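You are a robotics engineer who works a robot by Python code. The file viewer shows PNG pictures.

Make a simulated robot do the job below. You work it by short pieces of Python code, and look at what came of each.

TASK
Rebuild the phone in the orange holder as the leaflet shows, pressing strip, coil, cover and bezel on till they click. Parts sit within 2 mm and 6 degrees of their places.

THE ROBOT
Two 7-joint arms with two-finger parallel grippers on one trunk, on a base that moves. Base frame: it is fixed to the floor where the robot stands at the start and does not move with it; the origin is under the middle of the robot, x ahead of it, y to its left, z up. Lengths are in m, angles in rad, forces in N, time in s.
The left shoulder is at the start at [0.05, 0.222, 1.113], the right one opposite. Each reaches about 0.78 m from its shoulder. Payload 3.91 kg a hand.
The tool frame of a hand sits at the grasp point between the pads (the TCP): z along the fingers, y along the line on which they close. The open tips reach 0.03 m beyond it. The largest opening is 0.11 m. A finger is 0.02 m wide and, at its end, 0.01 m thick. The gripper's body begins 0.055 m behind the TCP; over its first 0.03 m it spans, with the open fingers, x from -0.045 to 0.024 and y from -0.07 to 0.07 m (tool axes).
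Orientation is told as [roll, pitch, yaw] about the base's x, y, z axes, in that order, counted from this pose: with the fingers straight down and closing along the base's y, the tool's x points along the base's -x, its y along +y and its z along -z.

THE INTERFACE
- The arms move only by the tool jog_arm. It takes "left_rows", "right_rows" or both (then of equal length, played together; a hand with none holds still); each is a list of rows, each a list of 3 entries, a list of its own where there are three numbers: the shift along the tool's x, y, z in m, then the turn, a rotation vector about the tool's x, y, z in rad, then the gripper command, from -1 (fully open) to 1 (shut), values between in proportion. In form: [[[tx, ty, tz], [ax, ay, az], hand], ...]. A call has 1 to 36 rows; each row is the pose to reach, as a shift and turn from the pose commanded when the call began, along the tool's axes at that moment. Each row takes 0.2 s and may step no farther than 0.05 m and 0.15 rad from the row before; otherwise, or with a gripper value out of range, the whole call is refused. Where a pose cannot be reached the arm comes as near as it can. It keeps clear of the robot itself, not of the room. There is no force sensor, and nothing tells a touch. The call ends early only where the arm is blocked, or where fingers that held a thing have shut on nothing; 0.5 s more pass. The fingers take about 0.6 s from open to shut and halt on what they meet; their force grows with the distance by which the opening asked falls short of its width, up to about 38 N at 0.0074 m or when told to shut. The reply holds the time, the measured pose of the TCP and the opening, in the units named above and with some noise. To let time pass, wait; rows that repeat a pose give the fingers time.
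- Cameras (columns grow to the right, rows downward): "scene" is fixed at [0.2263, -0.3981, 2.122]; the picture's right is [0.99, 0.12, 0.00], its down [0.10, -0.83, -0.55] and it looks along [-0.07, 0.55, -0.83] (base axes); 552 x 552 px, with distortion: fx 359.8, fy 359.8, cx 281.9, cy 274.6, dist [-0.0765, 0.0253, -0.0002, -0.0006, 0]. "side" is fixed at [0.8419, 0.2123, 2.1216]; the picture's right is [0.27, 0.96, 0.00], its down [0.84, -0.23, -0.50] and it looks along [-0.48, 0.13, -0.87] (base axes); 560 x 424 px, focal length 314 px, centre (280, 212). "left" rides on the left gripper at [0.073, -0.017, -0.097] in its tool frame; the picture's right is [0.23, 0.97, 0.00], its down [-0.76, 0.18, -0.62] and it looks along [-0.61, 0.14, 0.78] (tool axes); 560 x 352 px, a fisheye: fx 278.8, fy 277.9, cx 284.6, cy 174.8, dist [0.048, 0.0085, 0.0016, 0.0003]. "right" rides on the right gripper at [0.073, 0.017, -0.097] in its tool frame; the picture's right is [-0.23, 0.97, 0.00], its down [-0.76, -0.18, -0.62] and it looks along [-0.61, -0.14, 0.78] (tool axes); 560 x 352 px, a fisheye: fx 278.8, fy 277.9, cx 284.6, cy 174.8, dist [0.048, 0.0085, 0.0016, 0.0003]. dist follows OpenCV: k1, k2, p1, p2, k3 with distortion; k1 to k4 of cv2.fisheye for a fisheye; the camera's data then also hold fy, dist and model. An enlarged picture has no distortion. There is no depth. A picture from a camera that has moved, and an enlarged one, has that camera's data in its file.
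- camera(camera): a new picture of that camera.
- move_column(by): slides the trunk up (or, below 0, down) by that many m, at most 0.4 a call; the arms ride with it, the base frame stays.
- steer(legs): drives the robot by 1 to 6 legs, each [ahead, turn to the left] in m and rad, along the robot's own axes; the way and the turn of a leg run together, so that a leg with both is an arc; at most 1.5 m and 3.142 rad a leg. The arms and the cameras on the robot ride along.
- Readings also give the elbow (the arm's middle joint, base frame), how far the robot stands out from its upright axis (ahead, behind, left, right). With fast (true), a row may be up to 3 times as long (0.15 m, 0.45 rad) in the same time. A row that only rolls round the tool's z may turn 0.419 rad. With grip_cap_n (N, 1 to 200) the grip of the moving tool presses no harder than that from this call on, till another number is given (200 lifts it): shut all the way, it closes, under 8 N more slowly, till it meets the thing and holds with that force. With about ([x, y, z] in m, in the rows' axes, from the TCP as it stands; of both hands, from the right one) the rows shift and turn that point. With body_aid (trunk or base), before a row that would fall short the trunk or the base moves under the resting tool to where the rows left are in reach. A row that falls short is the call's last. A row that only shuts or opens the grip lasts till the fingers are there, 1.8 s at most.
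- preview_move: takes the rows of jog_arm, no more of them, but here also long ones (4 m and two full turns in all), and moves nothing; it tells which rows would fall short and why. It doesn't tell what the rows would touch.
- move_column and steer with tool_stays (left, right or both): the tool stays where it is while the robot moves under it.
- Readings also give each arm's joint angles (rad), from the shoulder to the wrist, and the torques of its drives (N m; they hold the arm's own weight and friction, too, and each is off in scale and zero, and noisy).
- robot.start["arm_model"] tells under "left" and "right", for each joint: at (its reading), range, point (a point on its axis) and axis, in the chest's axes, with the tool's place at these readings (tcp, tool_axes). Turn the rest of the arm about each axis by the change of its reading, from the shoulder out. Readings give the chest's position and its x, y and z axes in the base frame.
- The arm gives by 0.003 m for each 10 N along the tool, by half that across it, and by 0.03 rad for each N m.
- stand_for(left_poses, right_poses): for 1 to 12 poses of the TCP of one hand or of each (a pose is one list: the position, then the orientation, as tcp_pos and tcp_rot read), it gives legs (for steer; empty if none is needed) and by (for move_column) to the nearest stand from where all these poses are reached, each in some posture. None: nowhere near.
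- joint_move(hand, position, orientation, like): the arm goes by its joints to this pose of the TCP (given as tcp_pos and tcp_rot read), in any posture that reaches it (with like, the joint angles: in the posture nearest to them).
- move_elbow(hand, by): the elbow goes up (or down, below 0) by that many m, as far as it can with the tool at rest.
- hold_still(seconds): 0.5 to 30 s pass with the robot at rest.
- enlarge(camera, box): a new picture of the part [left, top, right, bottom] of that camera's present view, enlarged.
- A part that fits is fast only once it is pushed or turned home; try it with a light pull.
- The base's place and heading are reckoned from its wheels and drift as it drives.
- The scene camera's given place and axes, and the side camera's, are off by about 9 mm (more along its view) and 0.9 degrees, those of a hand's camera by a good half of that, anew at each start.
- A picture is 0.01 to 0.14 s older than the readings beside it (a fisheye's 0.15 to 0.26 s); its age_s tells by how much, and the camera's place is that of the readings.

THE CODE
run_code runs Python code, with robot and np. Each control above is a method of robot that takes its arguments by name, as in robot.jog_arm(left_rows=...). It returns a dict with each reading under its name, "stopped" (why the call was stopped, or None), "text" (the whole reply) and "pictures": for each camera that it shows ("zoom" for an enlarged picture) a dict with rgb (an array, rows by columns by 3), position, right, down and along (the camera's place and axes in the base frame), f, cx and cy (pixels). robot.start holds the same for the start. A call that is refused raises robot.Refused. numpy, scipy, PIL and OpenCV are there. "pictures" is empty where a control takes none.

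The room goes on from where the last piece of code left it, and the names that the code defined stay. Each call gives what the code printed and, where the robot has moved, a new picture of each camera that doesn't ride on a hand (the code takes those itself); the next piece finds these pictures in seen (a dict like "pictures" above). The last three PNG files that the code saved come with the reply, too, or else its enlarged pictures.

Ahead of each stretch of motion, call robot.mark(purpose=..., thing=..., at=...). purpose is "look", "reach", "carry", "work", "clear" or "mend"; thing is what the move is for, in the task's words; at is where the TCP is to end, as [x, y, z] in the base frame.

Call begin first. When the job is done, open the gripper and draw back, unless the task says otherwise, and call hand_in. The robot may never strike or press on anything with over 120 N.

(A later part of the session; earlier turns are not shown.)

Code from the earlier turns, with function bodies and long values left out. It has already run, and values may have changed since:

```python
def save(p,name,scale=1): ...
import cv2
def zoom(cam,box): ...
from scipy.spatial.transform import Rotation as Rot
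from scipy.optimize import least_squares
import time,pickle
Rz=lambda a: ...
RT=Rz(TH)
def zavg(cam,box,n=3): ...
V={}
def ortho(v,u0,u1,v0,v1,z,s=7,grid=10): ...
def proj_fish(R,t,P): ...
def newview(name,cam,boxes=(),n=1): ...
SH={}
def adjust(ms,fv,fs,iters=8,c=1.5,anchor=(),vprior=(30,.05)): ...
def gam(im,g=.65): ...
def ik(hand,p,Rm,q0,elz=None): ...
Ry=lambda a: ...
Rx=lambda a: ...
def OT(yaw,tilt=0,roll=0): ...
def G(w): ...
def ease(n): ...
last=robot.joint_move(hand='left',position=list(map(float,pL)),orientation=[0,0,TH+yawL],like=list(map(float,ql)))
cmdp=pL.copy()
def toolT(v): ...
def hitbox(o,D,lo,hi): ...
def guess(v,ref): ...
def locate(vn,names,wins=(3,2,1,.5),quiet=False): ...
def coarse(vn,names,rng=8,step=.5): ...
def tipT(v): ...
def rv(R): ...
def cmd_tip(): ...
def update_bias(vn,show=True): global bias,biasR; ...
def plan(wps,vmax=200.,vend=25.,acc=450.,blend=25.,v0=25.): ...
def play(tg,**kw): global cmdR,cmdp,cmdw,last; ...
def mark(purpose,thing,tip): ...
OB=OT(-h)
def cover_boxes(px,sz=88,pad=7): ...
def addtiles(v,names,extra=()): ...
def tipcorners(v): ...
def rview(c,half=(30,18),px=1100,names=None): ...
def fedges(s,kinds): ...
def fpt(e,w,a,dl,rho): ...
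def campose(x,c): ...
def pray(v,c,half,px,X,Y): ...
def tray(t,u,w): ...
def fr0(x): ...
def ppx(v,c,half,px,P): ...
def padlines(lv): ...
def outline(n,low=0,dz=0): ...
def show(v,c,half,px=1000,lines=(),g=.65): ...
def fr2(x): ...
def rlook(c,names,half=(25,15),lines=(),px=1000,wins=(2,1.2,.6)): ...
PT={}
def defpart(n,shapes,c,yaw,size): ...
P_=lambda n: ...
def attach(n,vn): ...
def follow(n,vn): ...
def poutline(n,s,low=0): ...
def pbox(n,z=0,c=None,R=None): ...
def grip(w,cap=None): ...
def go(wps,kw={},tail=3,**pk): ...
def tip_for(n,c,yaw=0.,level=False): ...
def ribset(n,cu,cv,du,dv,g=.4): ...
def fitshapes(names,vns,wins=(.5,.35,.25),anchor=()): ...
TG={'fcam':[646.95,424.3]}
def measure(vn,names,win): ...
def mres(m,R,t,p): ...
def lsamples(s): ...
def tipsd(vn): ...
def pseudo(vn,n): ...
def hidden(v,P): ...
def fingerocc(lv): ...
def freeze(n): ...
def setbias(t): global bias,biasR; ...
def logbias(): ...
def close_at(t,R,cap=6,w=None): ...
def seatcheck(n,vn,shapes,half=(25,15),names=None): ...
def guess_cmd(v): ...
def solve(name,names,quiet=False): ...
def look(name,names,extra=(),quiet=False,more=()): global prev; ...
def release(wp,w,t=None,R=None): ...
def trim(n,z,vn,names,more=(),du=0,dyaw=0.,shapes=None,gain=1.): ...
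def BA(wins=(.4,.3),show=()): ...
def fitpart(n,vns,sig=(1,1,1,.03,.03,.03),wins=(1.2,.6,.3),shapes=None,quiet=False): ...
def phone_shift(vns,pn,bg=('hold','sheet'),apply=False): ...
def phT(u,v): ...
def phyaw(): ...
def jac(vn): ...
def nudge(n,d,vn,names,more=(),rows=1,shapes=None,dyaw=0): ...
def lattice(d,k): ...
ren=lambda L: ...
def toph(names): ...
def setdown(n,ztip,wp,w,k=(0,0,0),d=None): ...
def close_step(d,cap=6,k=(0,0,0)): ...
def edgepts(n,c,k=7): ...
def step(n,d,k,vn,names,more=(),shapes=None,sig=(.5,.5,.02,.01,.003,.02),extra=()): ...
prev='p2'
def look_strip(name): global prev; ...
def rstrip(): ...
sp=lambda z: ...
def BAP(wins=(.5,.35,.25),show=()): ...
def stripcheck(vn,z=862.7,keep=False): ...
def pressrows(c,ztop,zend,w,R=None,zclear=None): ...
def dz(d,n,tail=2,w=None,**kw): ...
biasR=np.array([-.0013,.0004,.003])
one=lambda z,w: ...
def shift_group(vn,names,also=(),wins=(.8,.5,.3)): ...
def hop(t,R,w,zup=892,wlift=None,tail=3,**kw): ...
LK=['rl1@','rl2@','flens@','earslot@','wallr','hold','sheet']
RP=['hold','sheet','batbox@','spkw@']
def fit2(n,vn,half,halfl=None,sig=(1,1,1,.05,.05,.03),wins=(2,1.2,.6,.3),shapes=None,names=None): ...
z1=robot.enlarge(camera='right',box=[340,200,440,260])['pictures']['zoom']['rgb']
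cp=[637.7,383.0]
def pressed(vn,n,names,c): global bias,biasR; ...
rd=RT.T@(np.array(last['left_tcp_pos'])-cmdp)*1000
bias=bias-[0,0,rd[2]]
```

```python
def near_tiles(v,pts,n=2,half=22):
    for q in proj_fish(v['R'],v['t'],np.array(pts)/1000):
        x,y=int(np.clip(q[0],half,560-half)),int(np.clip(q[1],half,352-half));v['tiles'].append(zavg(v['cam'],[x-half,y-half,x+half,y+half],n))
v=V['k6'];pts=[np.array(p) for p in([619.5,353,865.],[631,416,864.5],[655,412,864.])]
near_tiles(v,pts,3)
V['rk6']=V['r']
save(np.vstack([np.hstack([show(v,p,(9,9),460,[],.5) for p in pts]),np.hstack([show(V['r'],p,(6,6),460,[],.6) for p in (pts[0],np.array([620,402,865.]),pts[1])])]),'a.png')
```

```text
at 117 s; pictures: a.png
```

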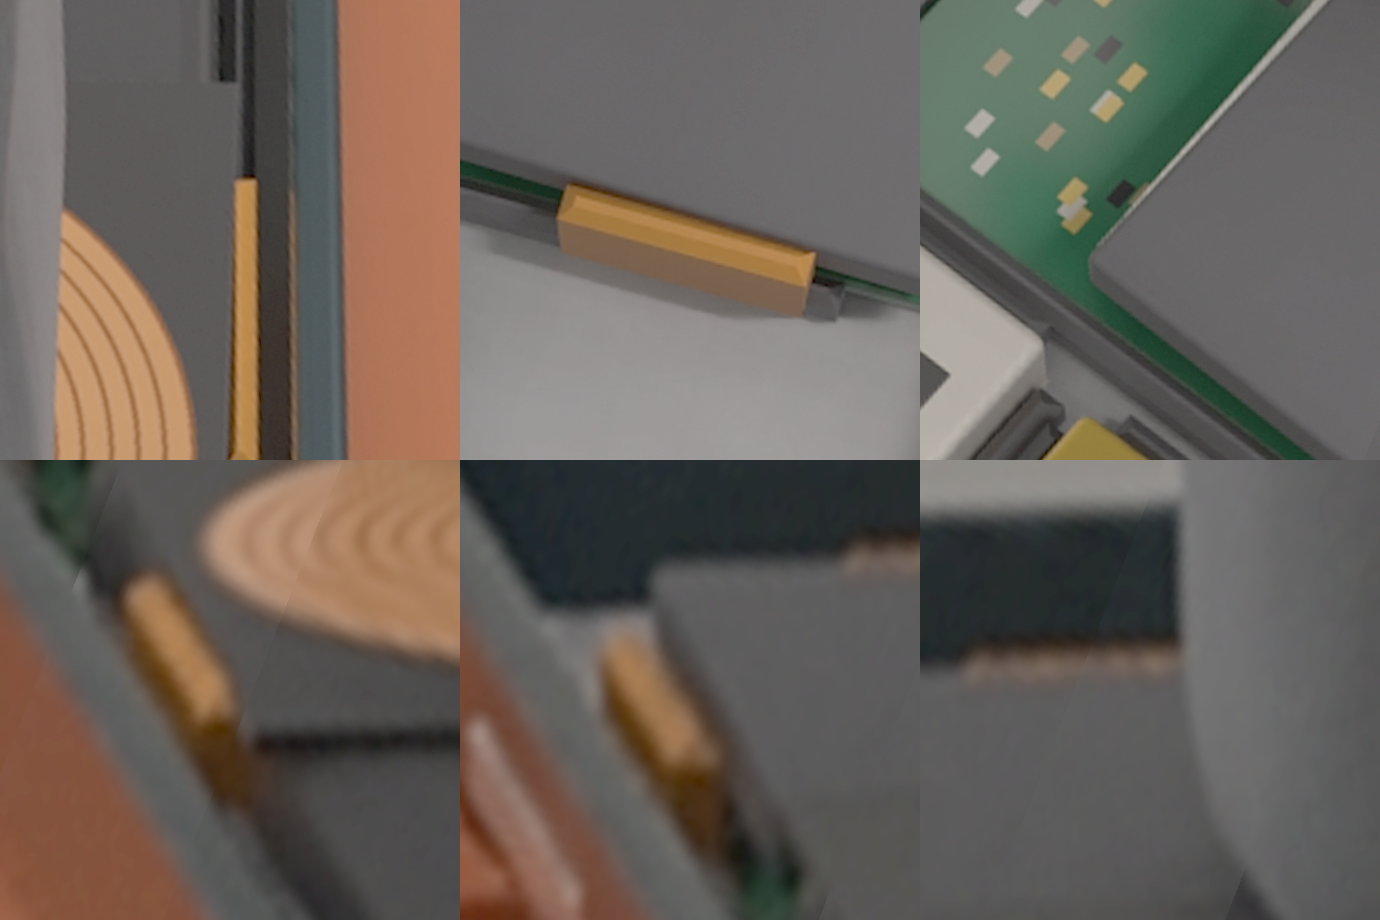

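```python
dz(-3,2)
bias=bias-[0,0,3]
v=pressed('k7','coil',LK,cp)
fit2('coil','k7',(35,12),(50,36),wins=(.6,.3))
near_tiles(v,pts,3)
save(np.vstack([np.hstack([show(v,p,(9,9),460,[],.5) for p in pts]),np.hstack([show(V['r'],p,(6,6),460,[],.6) for p in (pts[0],np.array([620,402,865.]),pts[1])])]),'a.png')
```

```text
rows 4 t 117.9 stopped None read-cmd [ 0.3 -0.4  8.6] w 0.0 q [1.171, 1.41, -1.239, 1.887, 1.485, -1.522, -1.107] tau [0.98, 1.98, 1.86, -0.37, 0.1, 0.4, 0.18]
k7 rl1@:33/0.2 rl2@:33/0.1 flens@:28/0.3 earslot@:26/0.1 wallr:72/0.5 hold:58/0.4 sheet:48/0.1
inliers 285 of 298 sd [0.01 0.01 0.01]
k7 tip [638.47 383.35 865.81] rot vs B [-0.1 -9.3 -1.9] | cmd-meas [  4.23   0.85 -15.01] [-3.7  9.3  1.5] | read-meas [ 4.93  0.66 -6.4 ] [ 4.1 -4.7  3.6] w 0.0
r hold:39/0.1 sheet:71/0.0 batbox@:54/0.3 spkw@:42/0.3
coil fit [637.53 380.32 863.37] mrad [ -2.3   1.5 -27. ] moved [-0.03  0.02 -0.01] k7.coilbox:10/0.8 k7.coilo:10/0.2 r.coilbox:21/0.4 r.coilo:33/0.1 r.coili:48/0.2
off [-0.02 -0.18  0.12]
at 118 s; pictures: scene, side, a.png
```

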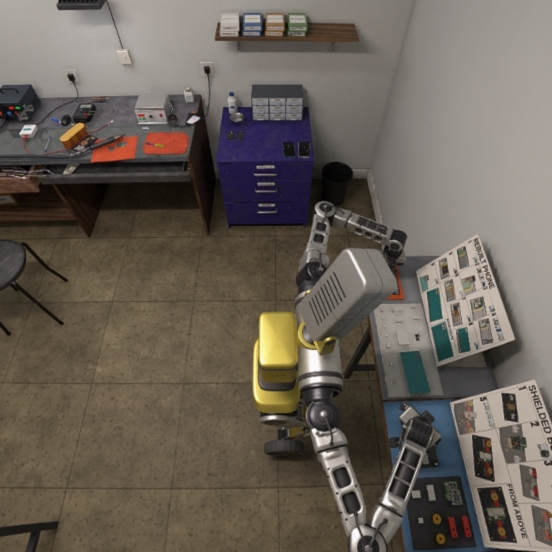

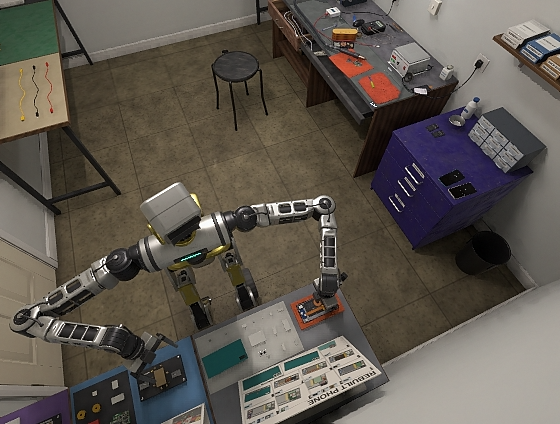

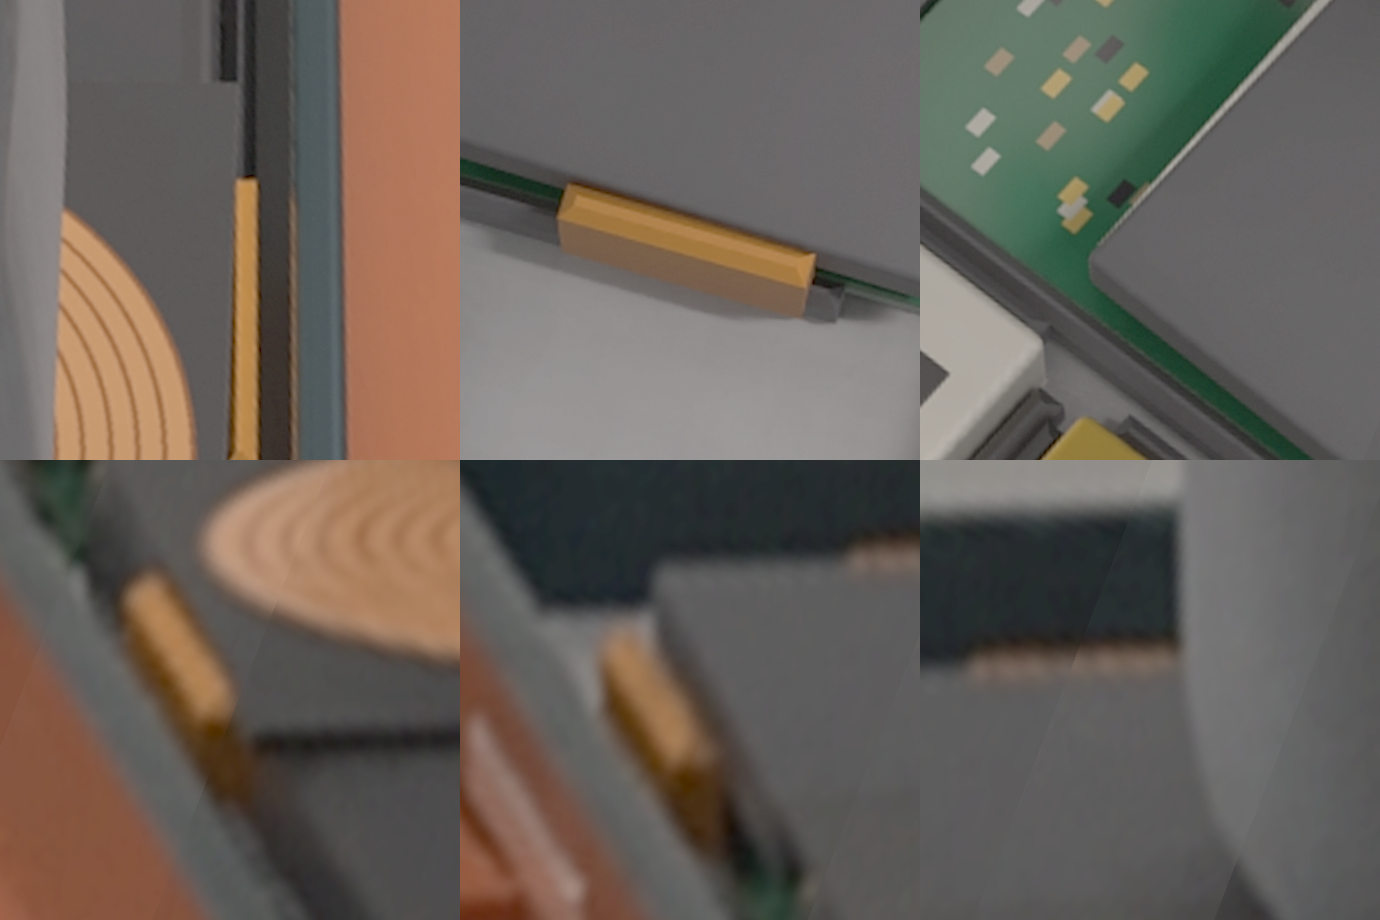

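```python
print(SH['cover']['p'],SH['cwin']['p'],SH['cwin']['kind'],SH['cwin2']['p'])
V['rk7']=V['r']
p=SH['cover2']['p'];ya=p[5];t=np.r_[p[:2],859.2]
mark('reach','cover',t)
setbias(t);c,Rc=cmd_tip();c=c-bias;Rc=Rot.from_rotvec(-biasR).as_matrix()@Rc;R=Rz(ya)@OB
go([([c[0],c[1],895],Rc,0),([t[0]-8,t[1]+70,895],R,92),([t[0],t[1],895],R,92),(t,R,92)],blend=24,kw=dict(grip_cap_n=30),vmax=230)
v=newview('w1','left');guess_cmd(v);save(cv2.resize(v['full']['rgb'],None,fx=2,fy=2),'b.png')
v=look('w1',['cover2','sheet2','ped3','ped4'],more=['cwin2','ped1'])
save(show(v,t+[0,15,0],(60,55),1100,padlines(v)+[outline('cover2'),outline('cwin2')],.55),'a.png')
```

```text
[684.4526 -39.9    860.705   75.4927 155.3112  -0.0008   0.    ] [710.6   19.9  860.69  12.    24.2    0.     0.  ] near [707.2    20.7   860.7    11.8    23.6     0.052   0.   ]
rows 18 t 121.6 stopped None read-cmd [ 1.5 -0.6 -1. ] w 0.091 q [1.347, 0.157, -1.422, 1.517, 1.342, -1.67, -0.187] tau [11.99, -0.78, 7.06, 0.87, 0.17, -0.03, 0.14]
w1 cover2:101/0.1 sheet2:9/0.1 ped3:3/2.2
inliers 107 of 113 sd [0.01 0.01 0.02]
w1 tip [684.69 -39.91 858.  ] rot vs B [ 0.5 -1.7 55. ] | cmd-meas [ 5.93 -0.13 -4.32] [0.4 2.9 4.1] | read-meas [ 7.45 -0.73 -5.3 ] [0.4 2.8 2.8] w 0.091
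at 122 s; pictures: scene, side, b.png, a.png
```

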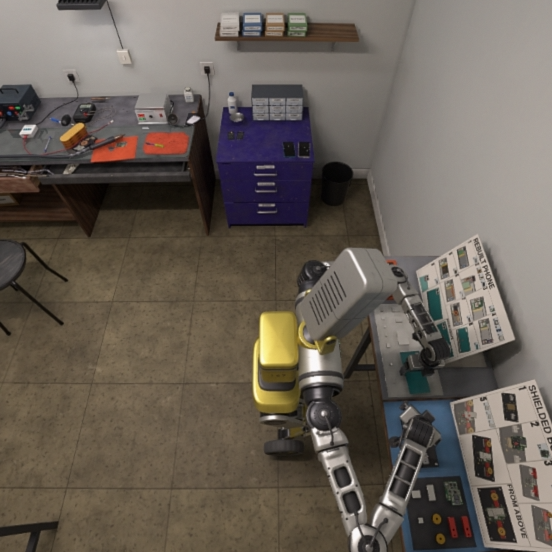

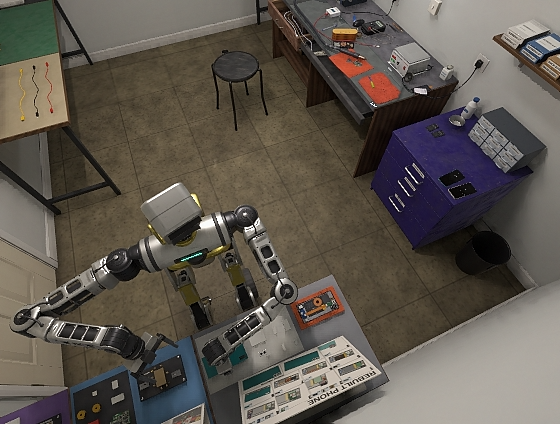

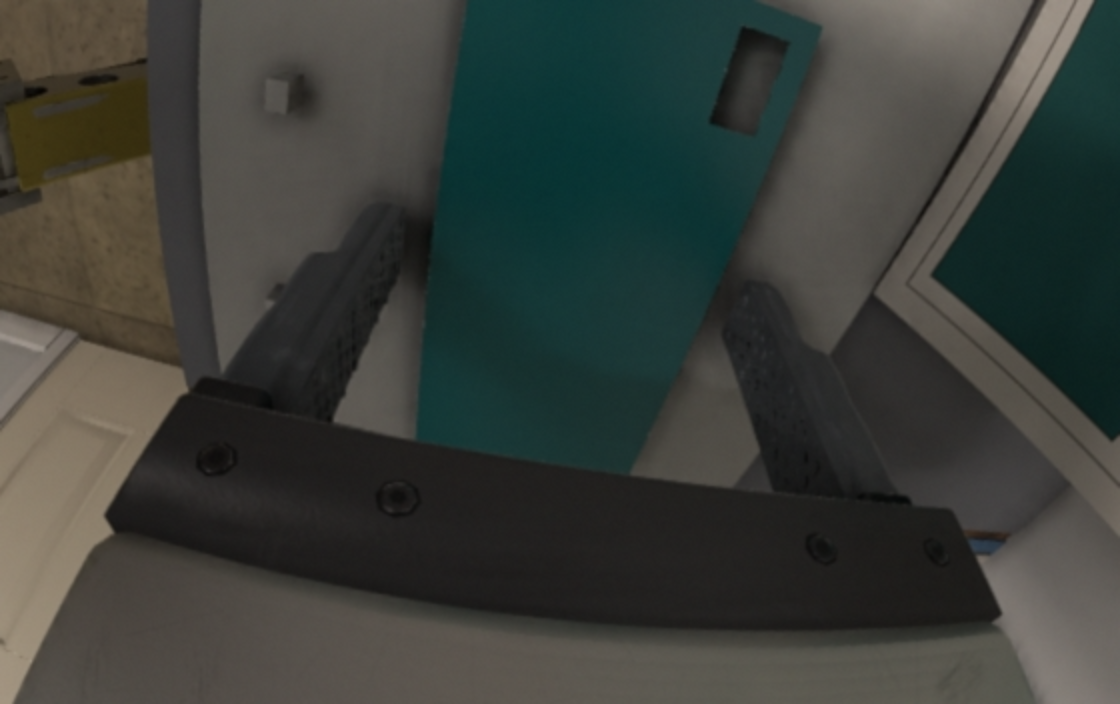

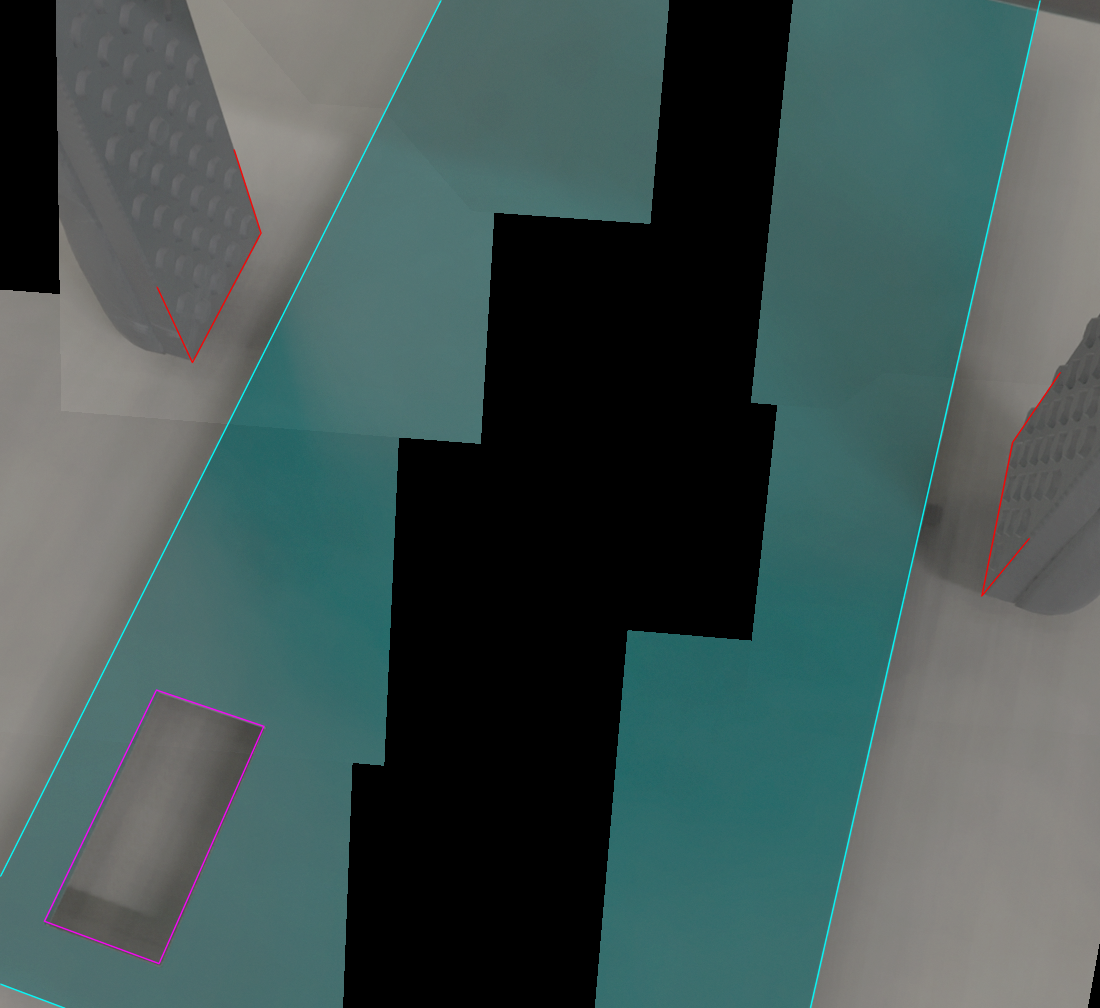

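```python
c=np.array([652.8,356,864.])
im=rlook(c,RP,(50,22),px=1400);V['rw1']=V['r']
fitpart('coil',['r'],sig=(.5,.01,.5,.01,.01,.02),wins=(.8,.5,.3))
save(im,'a.png')
save(np.hstack([gam(ortho(V[k],595,712,380,455,862,6),.7) for k in ('k3','k6','left2')]),'b.png')
print(SH['hold']['p'],SH['hold']['kind'],SH['hold']['edges'])
```

```text
r hold:39/0.1 sheet:85/0.1 batbox@:68/0.3 spkw@:42/0.2
coil fit [637.34 380.32 863.38] mrad [ -0.1  -0.3 -23.6] moved [-0.19  0.    0.02] r.coilbox:47/0.3 r.coilo:48/0.1 r.coili:48/0.2
[652.7805 356.5539 857.1691 107.1039 190.929   -0.      -0.0059] round UuVv
at 122 s; pictures: a.png, b.png
```

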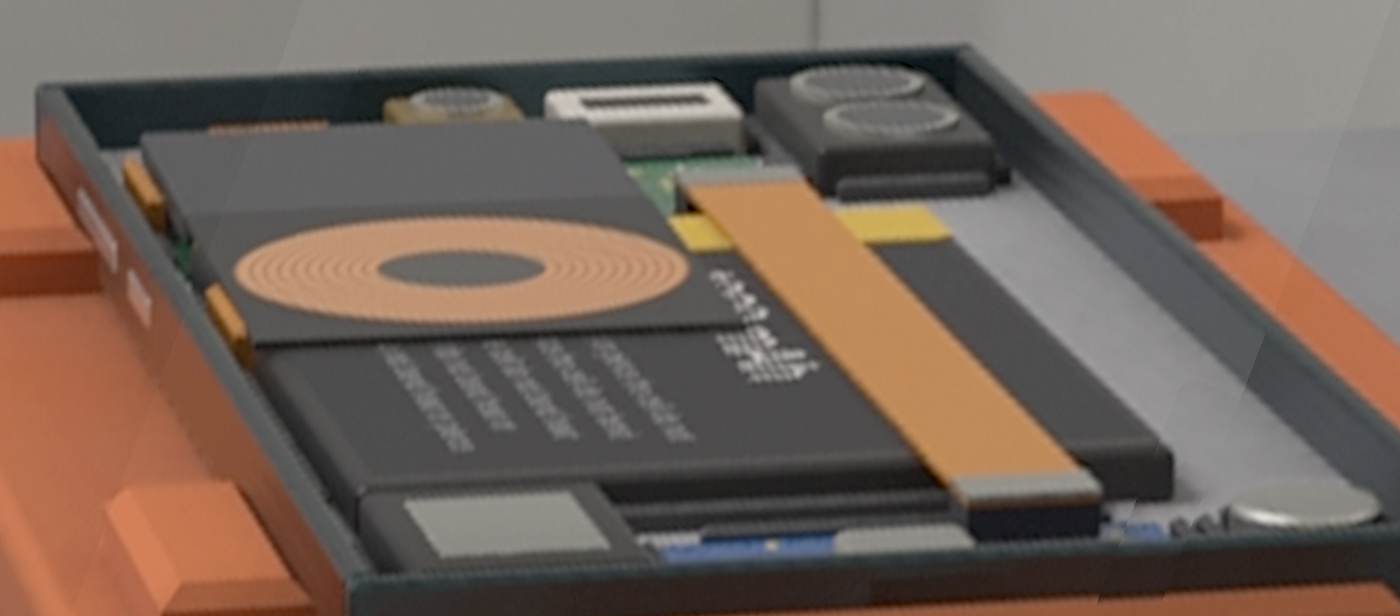

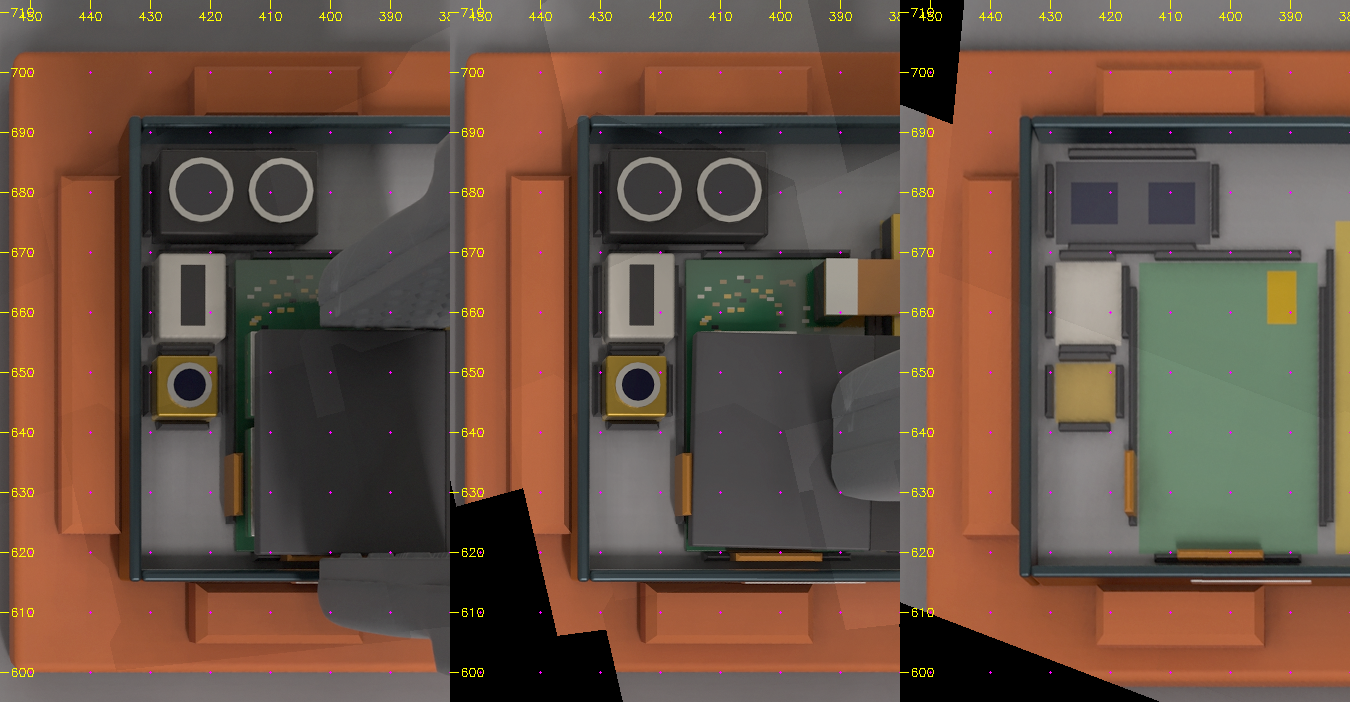

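```python
x=phone_shift(['r'],['wallr','spkw@','rl1@','rl2@','earslot@'])
SH['cwin2']['kind']='flat';SH['cwin2']['p'][5]=ya
fitshapes(['cwin2'],['w1'],anchor=[('cwin2',2),('cwin2',5)])
print('window local',Rz(-ya)@(SH['cwin2']['p'][:3]-SH['cover2']['p'][:3]))
p=SH['cover2']['p'];defpart('cover',['cover2','cwin2'],[p[0],p[1],859.9],ya,[75.5,155.3,.8])
close_step([0,0,0],8)
def look_free(name,names,extra=()):
    global prev
    v=newview(name,'left');guess_cmd(v);addtiles(v,list(names),[tipcorners(v)]+list(extra));prev=name;return v
v=look_free('w2',['cover2','cwin2','sheet2','ped3'])
fitpart('cover',['w2']);attach('cover','w2');print((rv(PT['cover']['hR']@OB)*1000).round(1))
im=rlook(t+[0,0,1],RP,(55,14),lines=padlines(v),px=1300)
save(np.vstack([im,show(v,t+[0,15,0],(60,50),1300,padlines(v)+[poutline('cover','cover2'),poutline('cover','cwin2')],.55)]),'a.png')
```

```text
r wallr:48/1.6 spkw@:42/0.3 rl1@:29/0.3 rl2@:32/0.3 earslot@:26/0.6 hold:39/0.6 sheet:85/0.1
phone shift [-1.2744  7.6334  4.3654] [0.1244 1.0617 0.7147]
cwin2 [707.083  20.877 860.7    11.943  23.595   0.056   0.   ] 62/0.1
window local [25.8147 59.8444 -0.0002]
rows 1 t 123.2 stopped None read-cmd [ 1.5 -0.5 -0.9] w 0.0755 q [1.347, 0.157, -1.422, 1.517, 1.342, -1.67, -0.187] tau [11.61, -1.29, 7.19, 0.82, 0.18, -0.04, 0.07]
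cover fit [684.74 -40.37 859.8 ] mrad [-0.2 -1.1 55. ] moved [ 0.15 -0.07 -0.1 ] w2.cover2:89/0.1 w2.cwin2:62/0.1
 in hand [-0.46  0.03 -1.8 ]
[ 0.6 -0.7 -0. ]
r hold:39/0.2 sheet:85/0.1 batbox@:68/0.3 spkw@:42/0.2
at 123 s; pictures: scene, side, a.png
```

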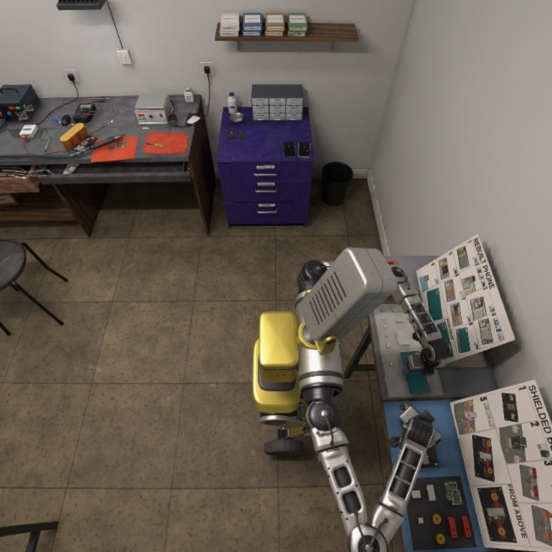

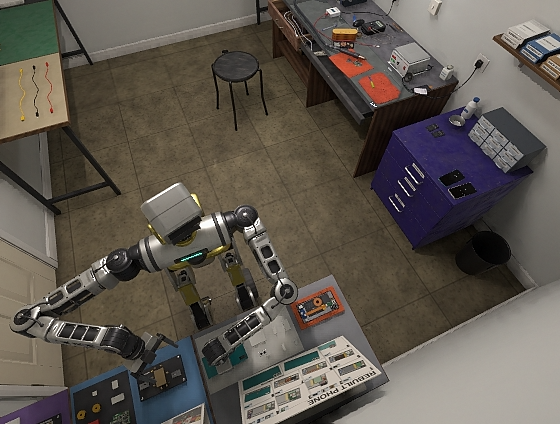

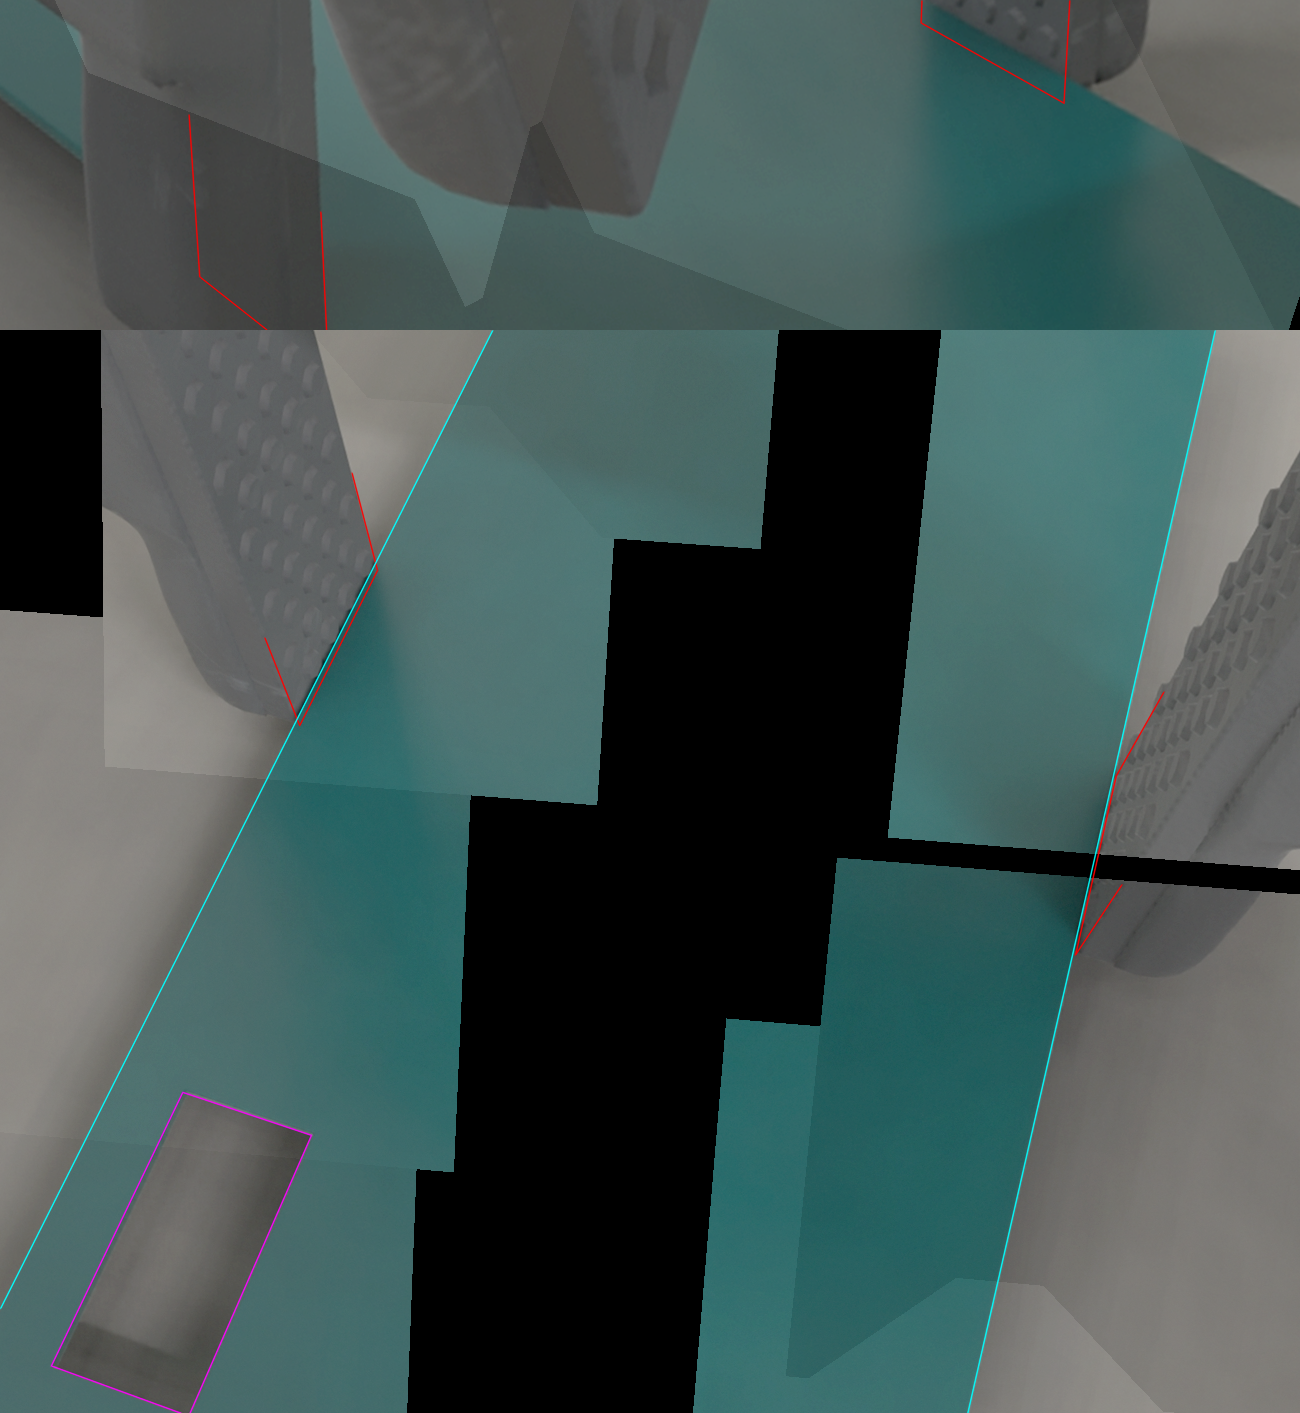

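```python
def ushift(vn,names,bg=('hold','sheet')):
    V['_r']=dict(V[vn]);m=measure('_r',list(bg),.6);adjust(m,['_r'],[],c=1,vprior=(.01,.002));v=V['_r'];o={}
    for m in measure('_r',names,.8):
        f=lambda x:mres(m,v['R'],v['t']*1000,SH[m['s']]['p']+np.r_[x[0],0,x[1],0,0,0,0])
        o[m['s']]=least_squares(f,[0,0],loss='soft_l1',f_scale=.5).x.round(2)
    print(vn,o)
for k in('rp9','rk6','rk7','rw1'): ushift(k,['spkw@','rl1@','rl2@','batbox@'])
TG['cover']=[*phT(652.8,356.6),866.2]
t,R=tip_for('cover',[*TG['cover'][:2],872.0],phyaw());print(t)
mark('carry','cover',t-[0,0,4])
setbias(t);c,Rc=cmd_tip();c=c-bias;Rc=Rot.from_rotvec(-biasR).as_matrix()@Rc
go([([c[0],c[1],886],Rc,0),([t[0],t[1],886],R,0),(t,R,0)],blend=22,vmax=190)
v=look_free('w3',['hold','sheet','wallr','rl1@','rl2@']);follow('cover','w3')
v['tiles']+=[zoom('left',b) for b in cover_boxes(proj_fish(v['R'],v['t'],np.vstack([poutline('cover','cwin2'),(lambda P:P[~hidden(v,P)])(edgepts('cover',PT['cover']['c']))])/1000))]
fitpart('cover',['w3']);attach('cover','w3');print((rv(PT['cover']['hR']@OB)*1000).round(1))
save(cv2.resize(v['full']['rgb'],None,fx=2,fy=2),'b.png')
save(show(v,t+[0,15,0],(70,55),1300,padlines(v)+[poutline('cover','cover2'),poutline('cover','cwin2')]+[outline(n) for n in('rl1@','rl2@','hold')],.55),'a.png')
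```

```text
rp9 {'spkw@': array([ 0.14, -0.05]), 'batbox@': array([ 0.09, -0.06])}
rk6 {'spkw@': array([ 0.09, -0.17]), 'rl1@': array([ 0.09, -0.17]), 'rl2@': array([ 0.08, -0.14]), 'batbox@': array([-0.15, -0.01])}
rk7 {'spkw@': array([ 0.08, -0.19]), 'rl1@': array([ 0.13, -0.17]), 'rl2@': array([ 0.11, -0.05]), 'batbox@': array([-0.15, -0.02])}
rw1 {'spkw@': array([ 0.06, -0.09]), 'rl1@': array([ 0.14, -0.17]), 'rl2@': array([ 0.06, -0.16]), 'batbox@': array([-0.11,  0.05])}
[652.6842 357.2165 870.1959]
rows 18 t 126.9 stopped None read-cmd [0.1 0.4 0.7] w 0.0755 q [1.208, 1.325, -1.243, 1.883, 1.473, -1.569, -1.028] tau [7.18, 3.33, 7.19, 0.05, 0.12, -0.01, 0.15]
cover fit [652.64 356.78 872.13] mrad [-2.5  0.8 -2.2] moved [-0.07  0.02  0.13] w3.cover2:91/0.3 w3.cwin2:62/0.3
 in hand [-0.44 -0.04 -1.94]
[ 0.8 -2.5  0.4]
at 127 s; pictures: scene, side, b.png, a.png
```

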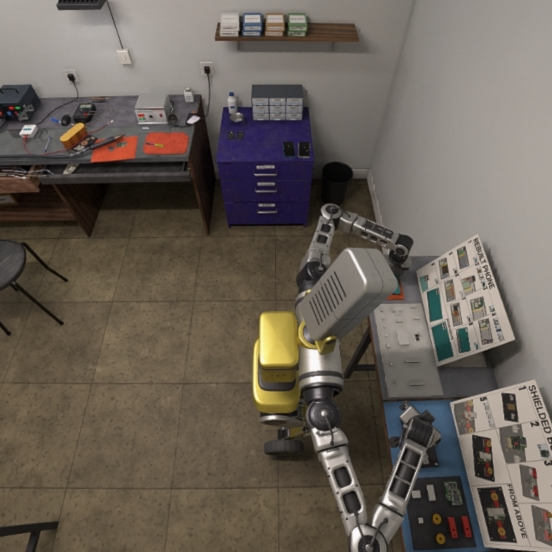

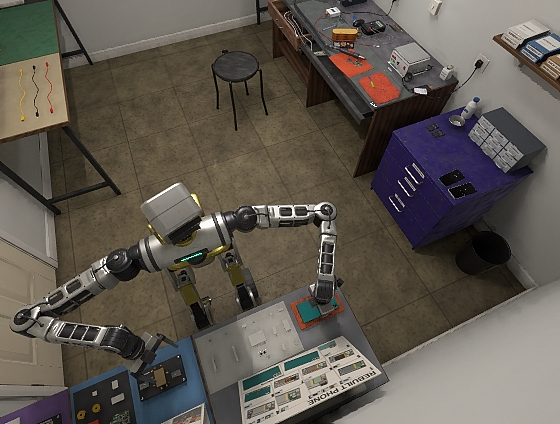

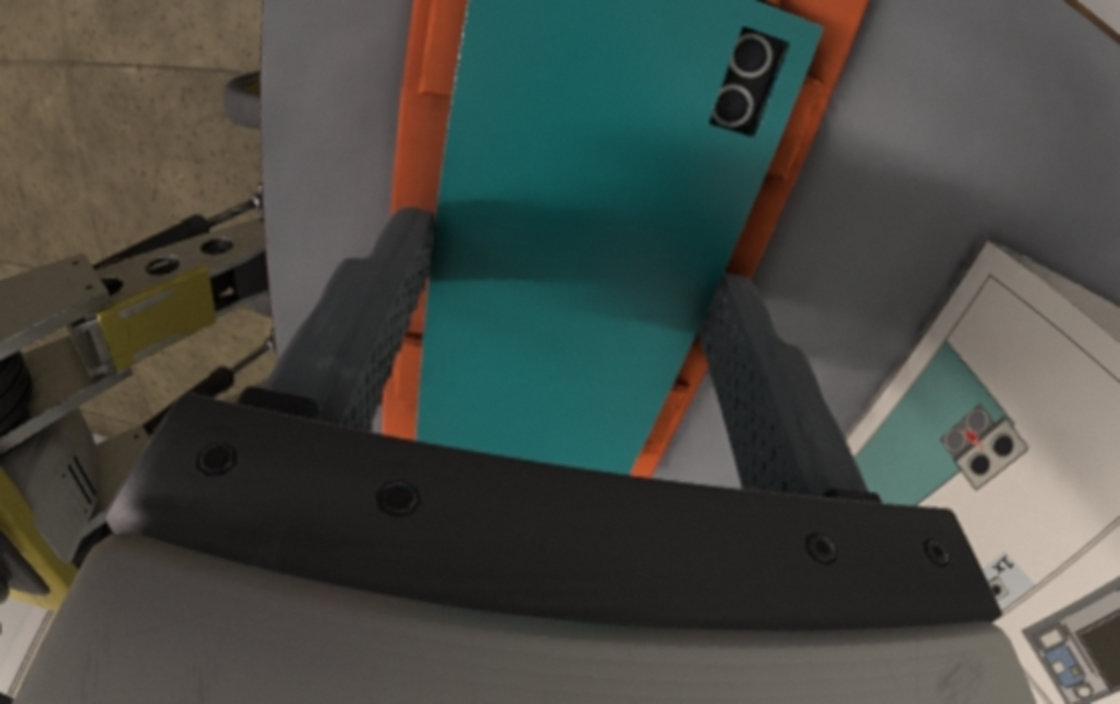

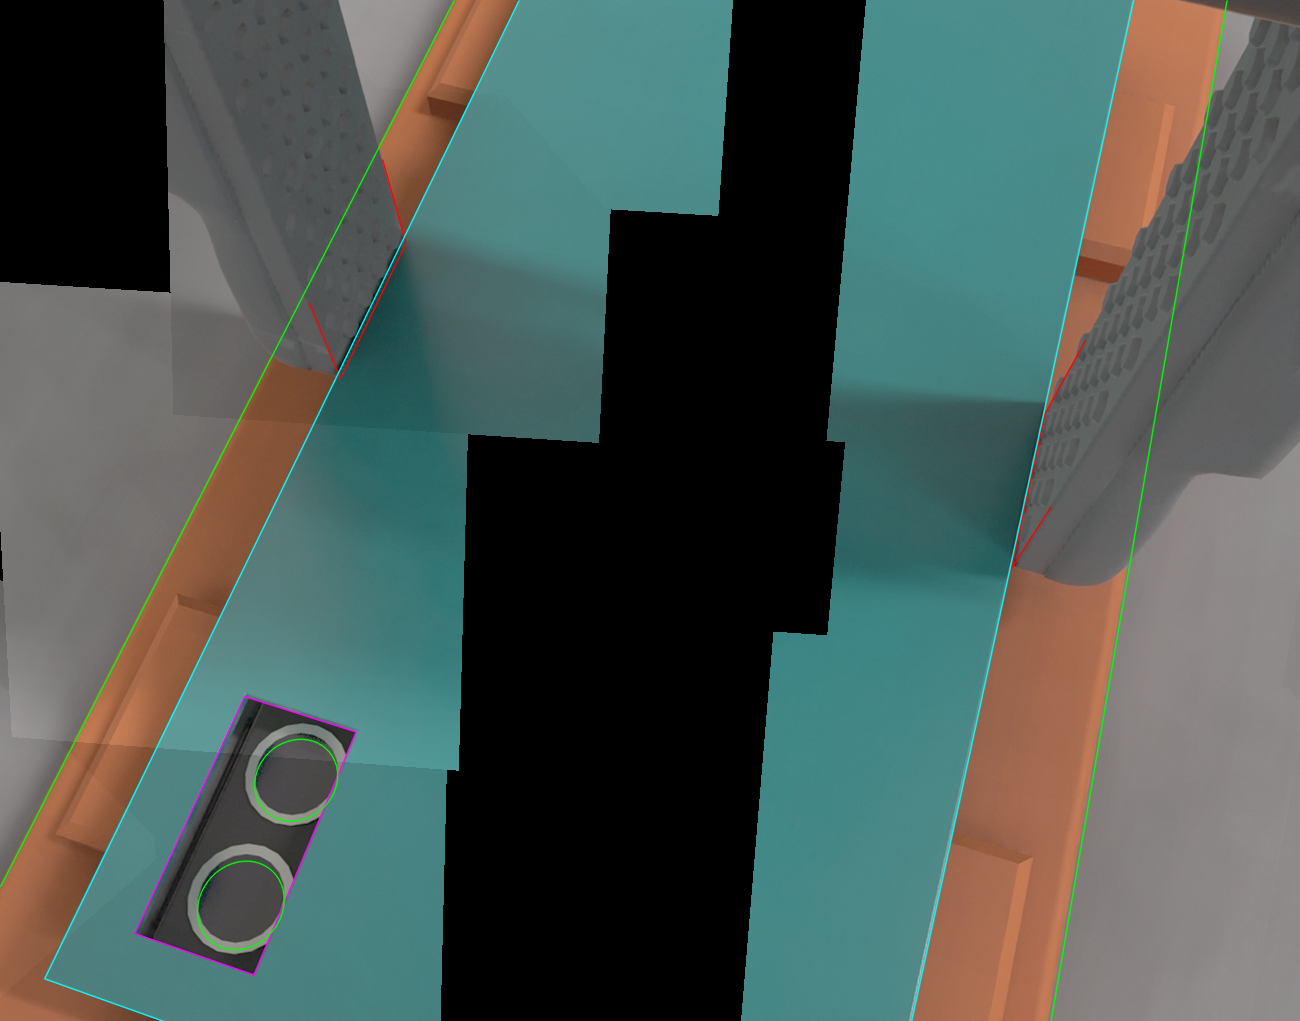

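```python
LW=['hold','sheet','rl1@','rl2@']
for n in('rl1@','rl2@'): print(SH[n].get('pol'))
solve('w3',LW);logbias();follow('cover','w3');print(PT['cover']['c'],rv(PT['cover']['R'])*1000,'err',PT['cover']['c'][:2]-TG['cover'][:2])
c=np.array([652.8,340,866.])
im=rlook(c,['hold','sheet'],(58,26),lines=padlines(V['w3'])+[poutline('cover','cover2')],px=1400)
save(np.vstack([im,show(V['r'],c,(58,26),1400)]),'a.png');V['rw3']=V['r']
save(show(V['w3'],np.array([678,416,868.]),(22,18),700,[poutline('cover','cover2'),poutline('cover','cwin2')]+[outline(n) for n in('rl1@','rl2@')],.55),'b.png')
```

```text
None
None
w3 hold:40/0.4 sheet:23/0.2 rl1@:33/0.2 rl2@:33/0.3
inliers 129 of 129 sd [0.02 0.01 0.02]
w3 tip [652.42 357.79 870.18] rot vs B [ 2.2 -4.  -0.1] | cmd-meas [ 5.17  0.52 -5.51] [ 0.2  3.7 -0.1] | read-meas [ 5.4   0.97 -4.78] [ 0.8 -2.   2.9] w 0.0755
[652.3707 357.353  872.1156] [-0.3058 -3.1336 -0.4809] err [-0.3442  0.5972]
r hold:23/0.2 sheet:69/0.0
at 127 s; pictures: a.png, b.png
```

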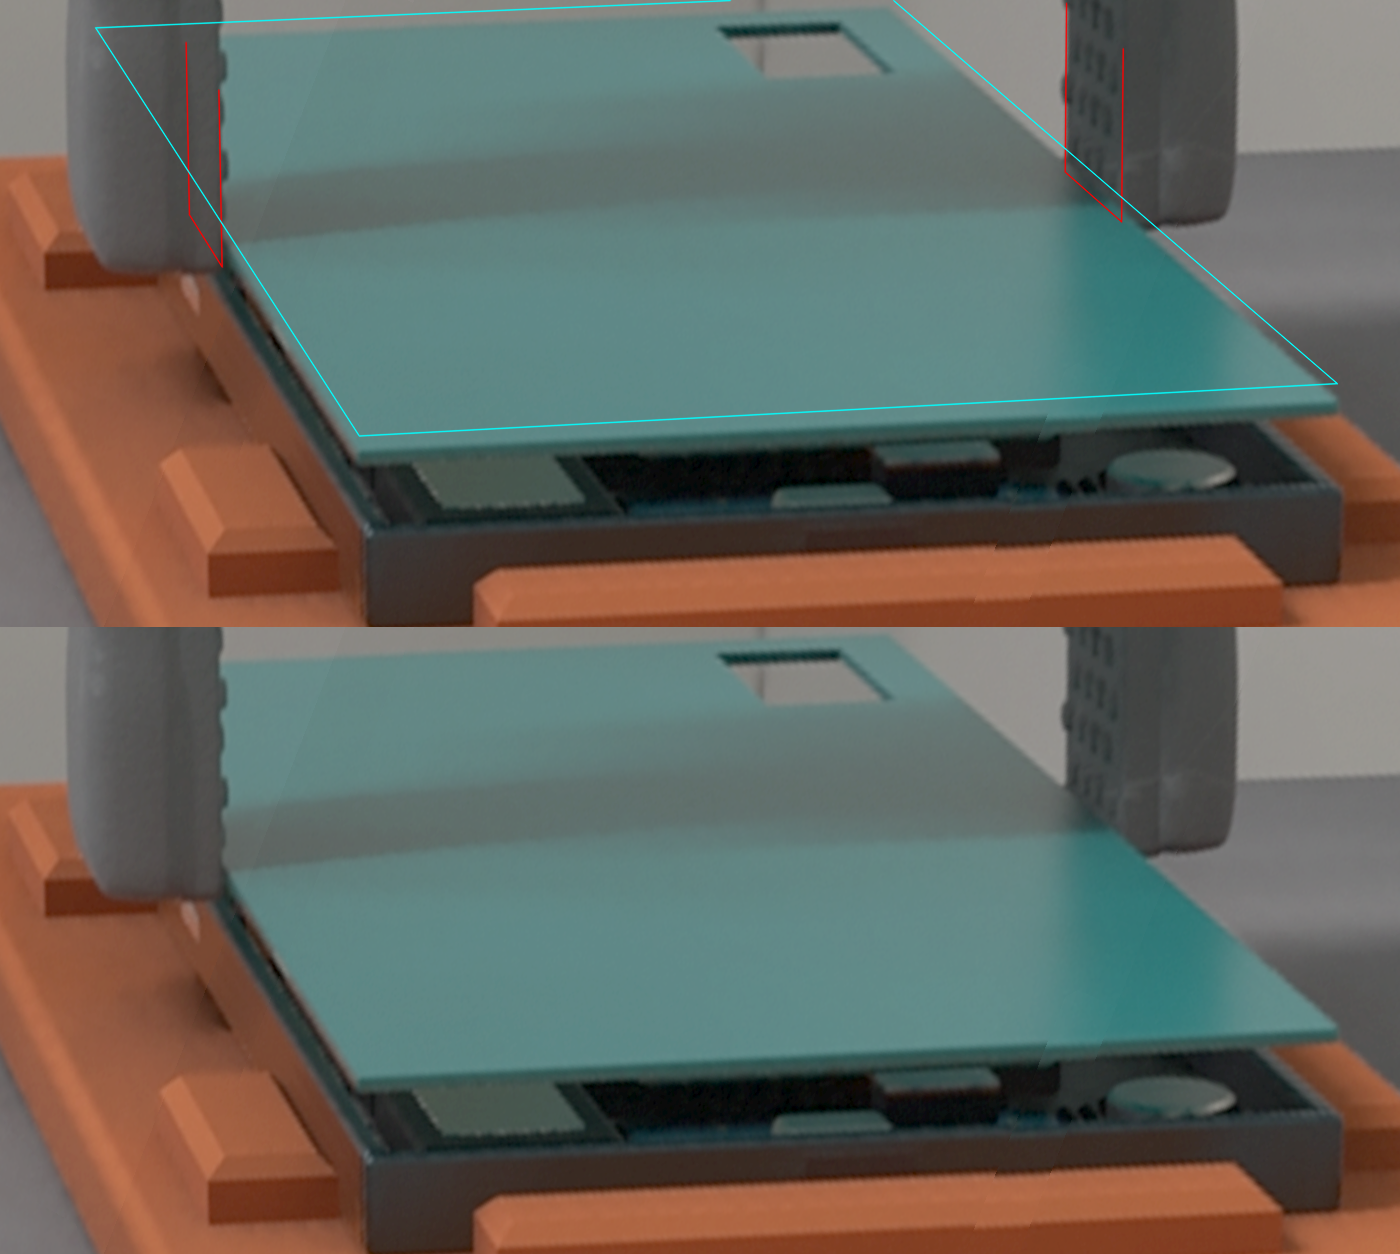

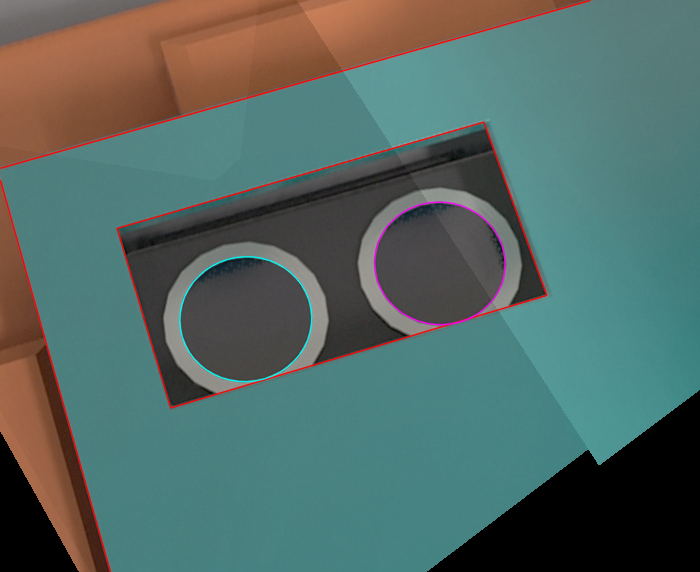

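```python
p1,R1,w=lattice([0,-1,-3],(0,0,0));play([(p1,R1,w)]*3);time.sleep(.8)
def lookcov(vn,do=True):
    v=look_free(vn,['hold','sheet','wallr','rl1@','rl2@'])
    v['tiles']+=[zoom('left',b) for b in cover_boxes(proj_fish(v['R'],v['t'],np.vstack([poutline('cover','cwin2'),(lambda P:P[~hidden(v,P)])(edgepts('cover',PT['cover']['c']))])/1000))]
    if do: solve(vn,LW)
    return v
PT['cover']['c']=PT['cover']['c']+[0,-1,-3]
v=lookcov('w4');follow('cover','w4');fitpart('cover',['w4']);attach('cover','w4');print('err',PT['cover']['c'][:2]-TG['cover'][:2])
im=rlook(c,['hold','sheet'],(58,26),px=1400);V['rw4']=V['r']
save(np.vstack([im,show(v,np.array([670,410,868.]),(40,20),1400,[poutline('cover','cover2'),poutline('cover','cwin2')]+[outline(n) for n in('rl1@','rl2@')],.55)]),'a.png')
```

```text
rows 3 t 127.7 stopped None read-cmd [-0.4 -0.6  0.4] w 0.0755 q [1.201, 1.321, -1.246, 1.885, 1.468, -1.562, -1.023] tau [6.94, 2.22, 7.12, 0.41, 0.28, -0.02, 0.17]
w4 hold:39/0.5 sheet:23/0.1 rl1@:33/0.2 rl2@:33/0.3
inliers 128 of 128 sd [0.02 0.01 0.02]
w4 tip [652.53 356.83 867.23] rot vs B [ 2.2 -5.2 -0.1] | cmd-meas [ 5.06  0.49 -5.56] [ 0.3  4.9 -0.1] | read-meas [ 4.82 -0.13 -5.13] [ 0.8 -0.8  2.8] w 0.0755
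cover fit [652.46 356.39 869.2 ] mrad [-1.  -4.2 -0.7] moved [-0.01  0.    0.04] w4.cover2:92/0.2 w4.cwin2:62/0.2
 in hand [-0.43 -0.06 -1.98]
err [-0.2504 -0.3652]
r hold:25/0.1 sheet:69/0.0
at 128 s; pictures: scene, side, a.png
```

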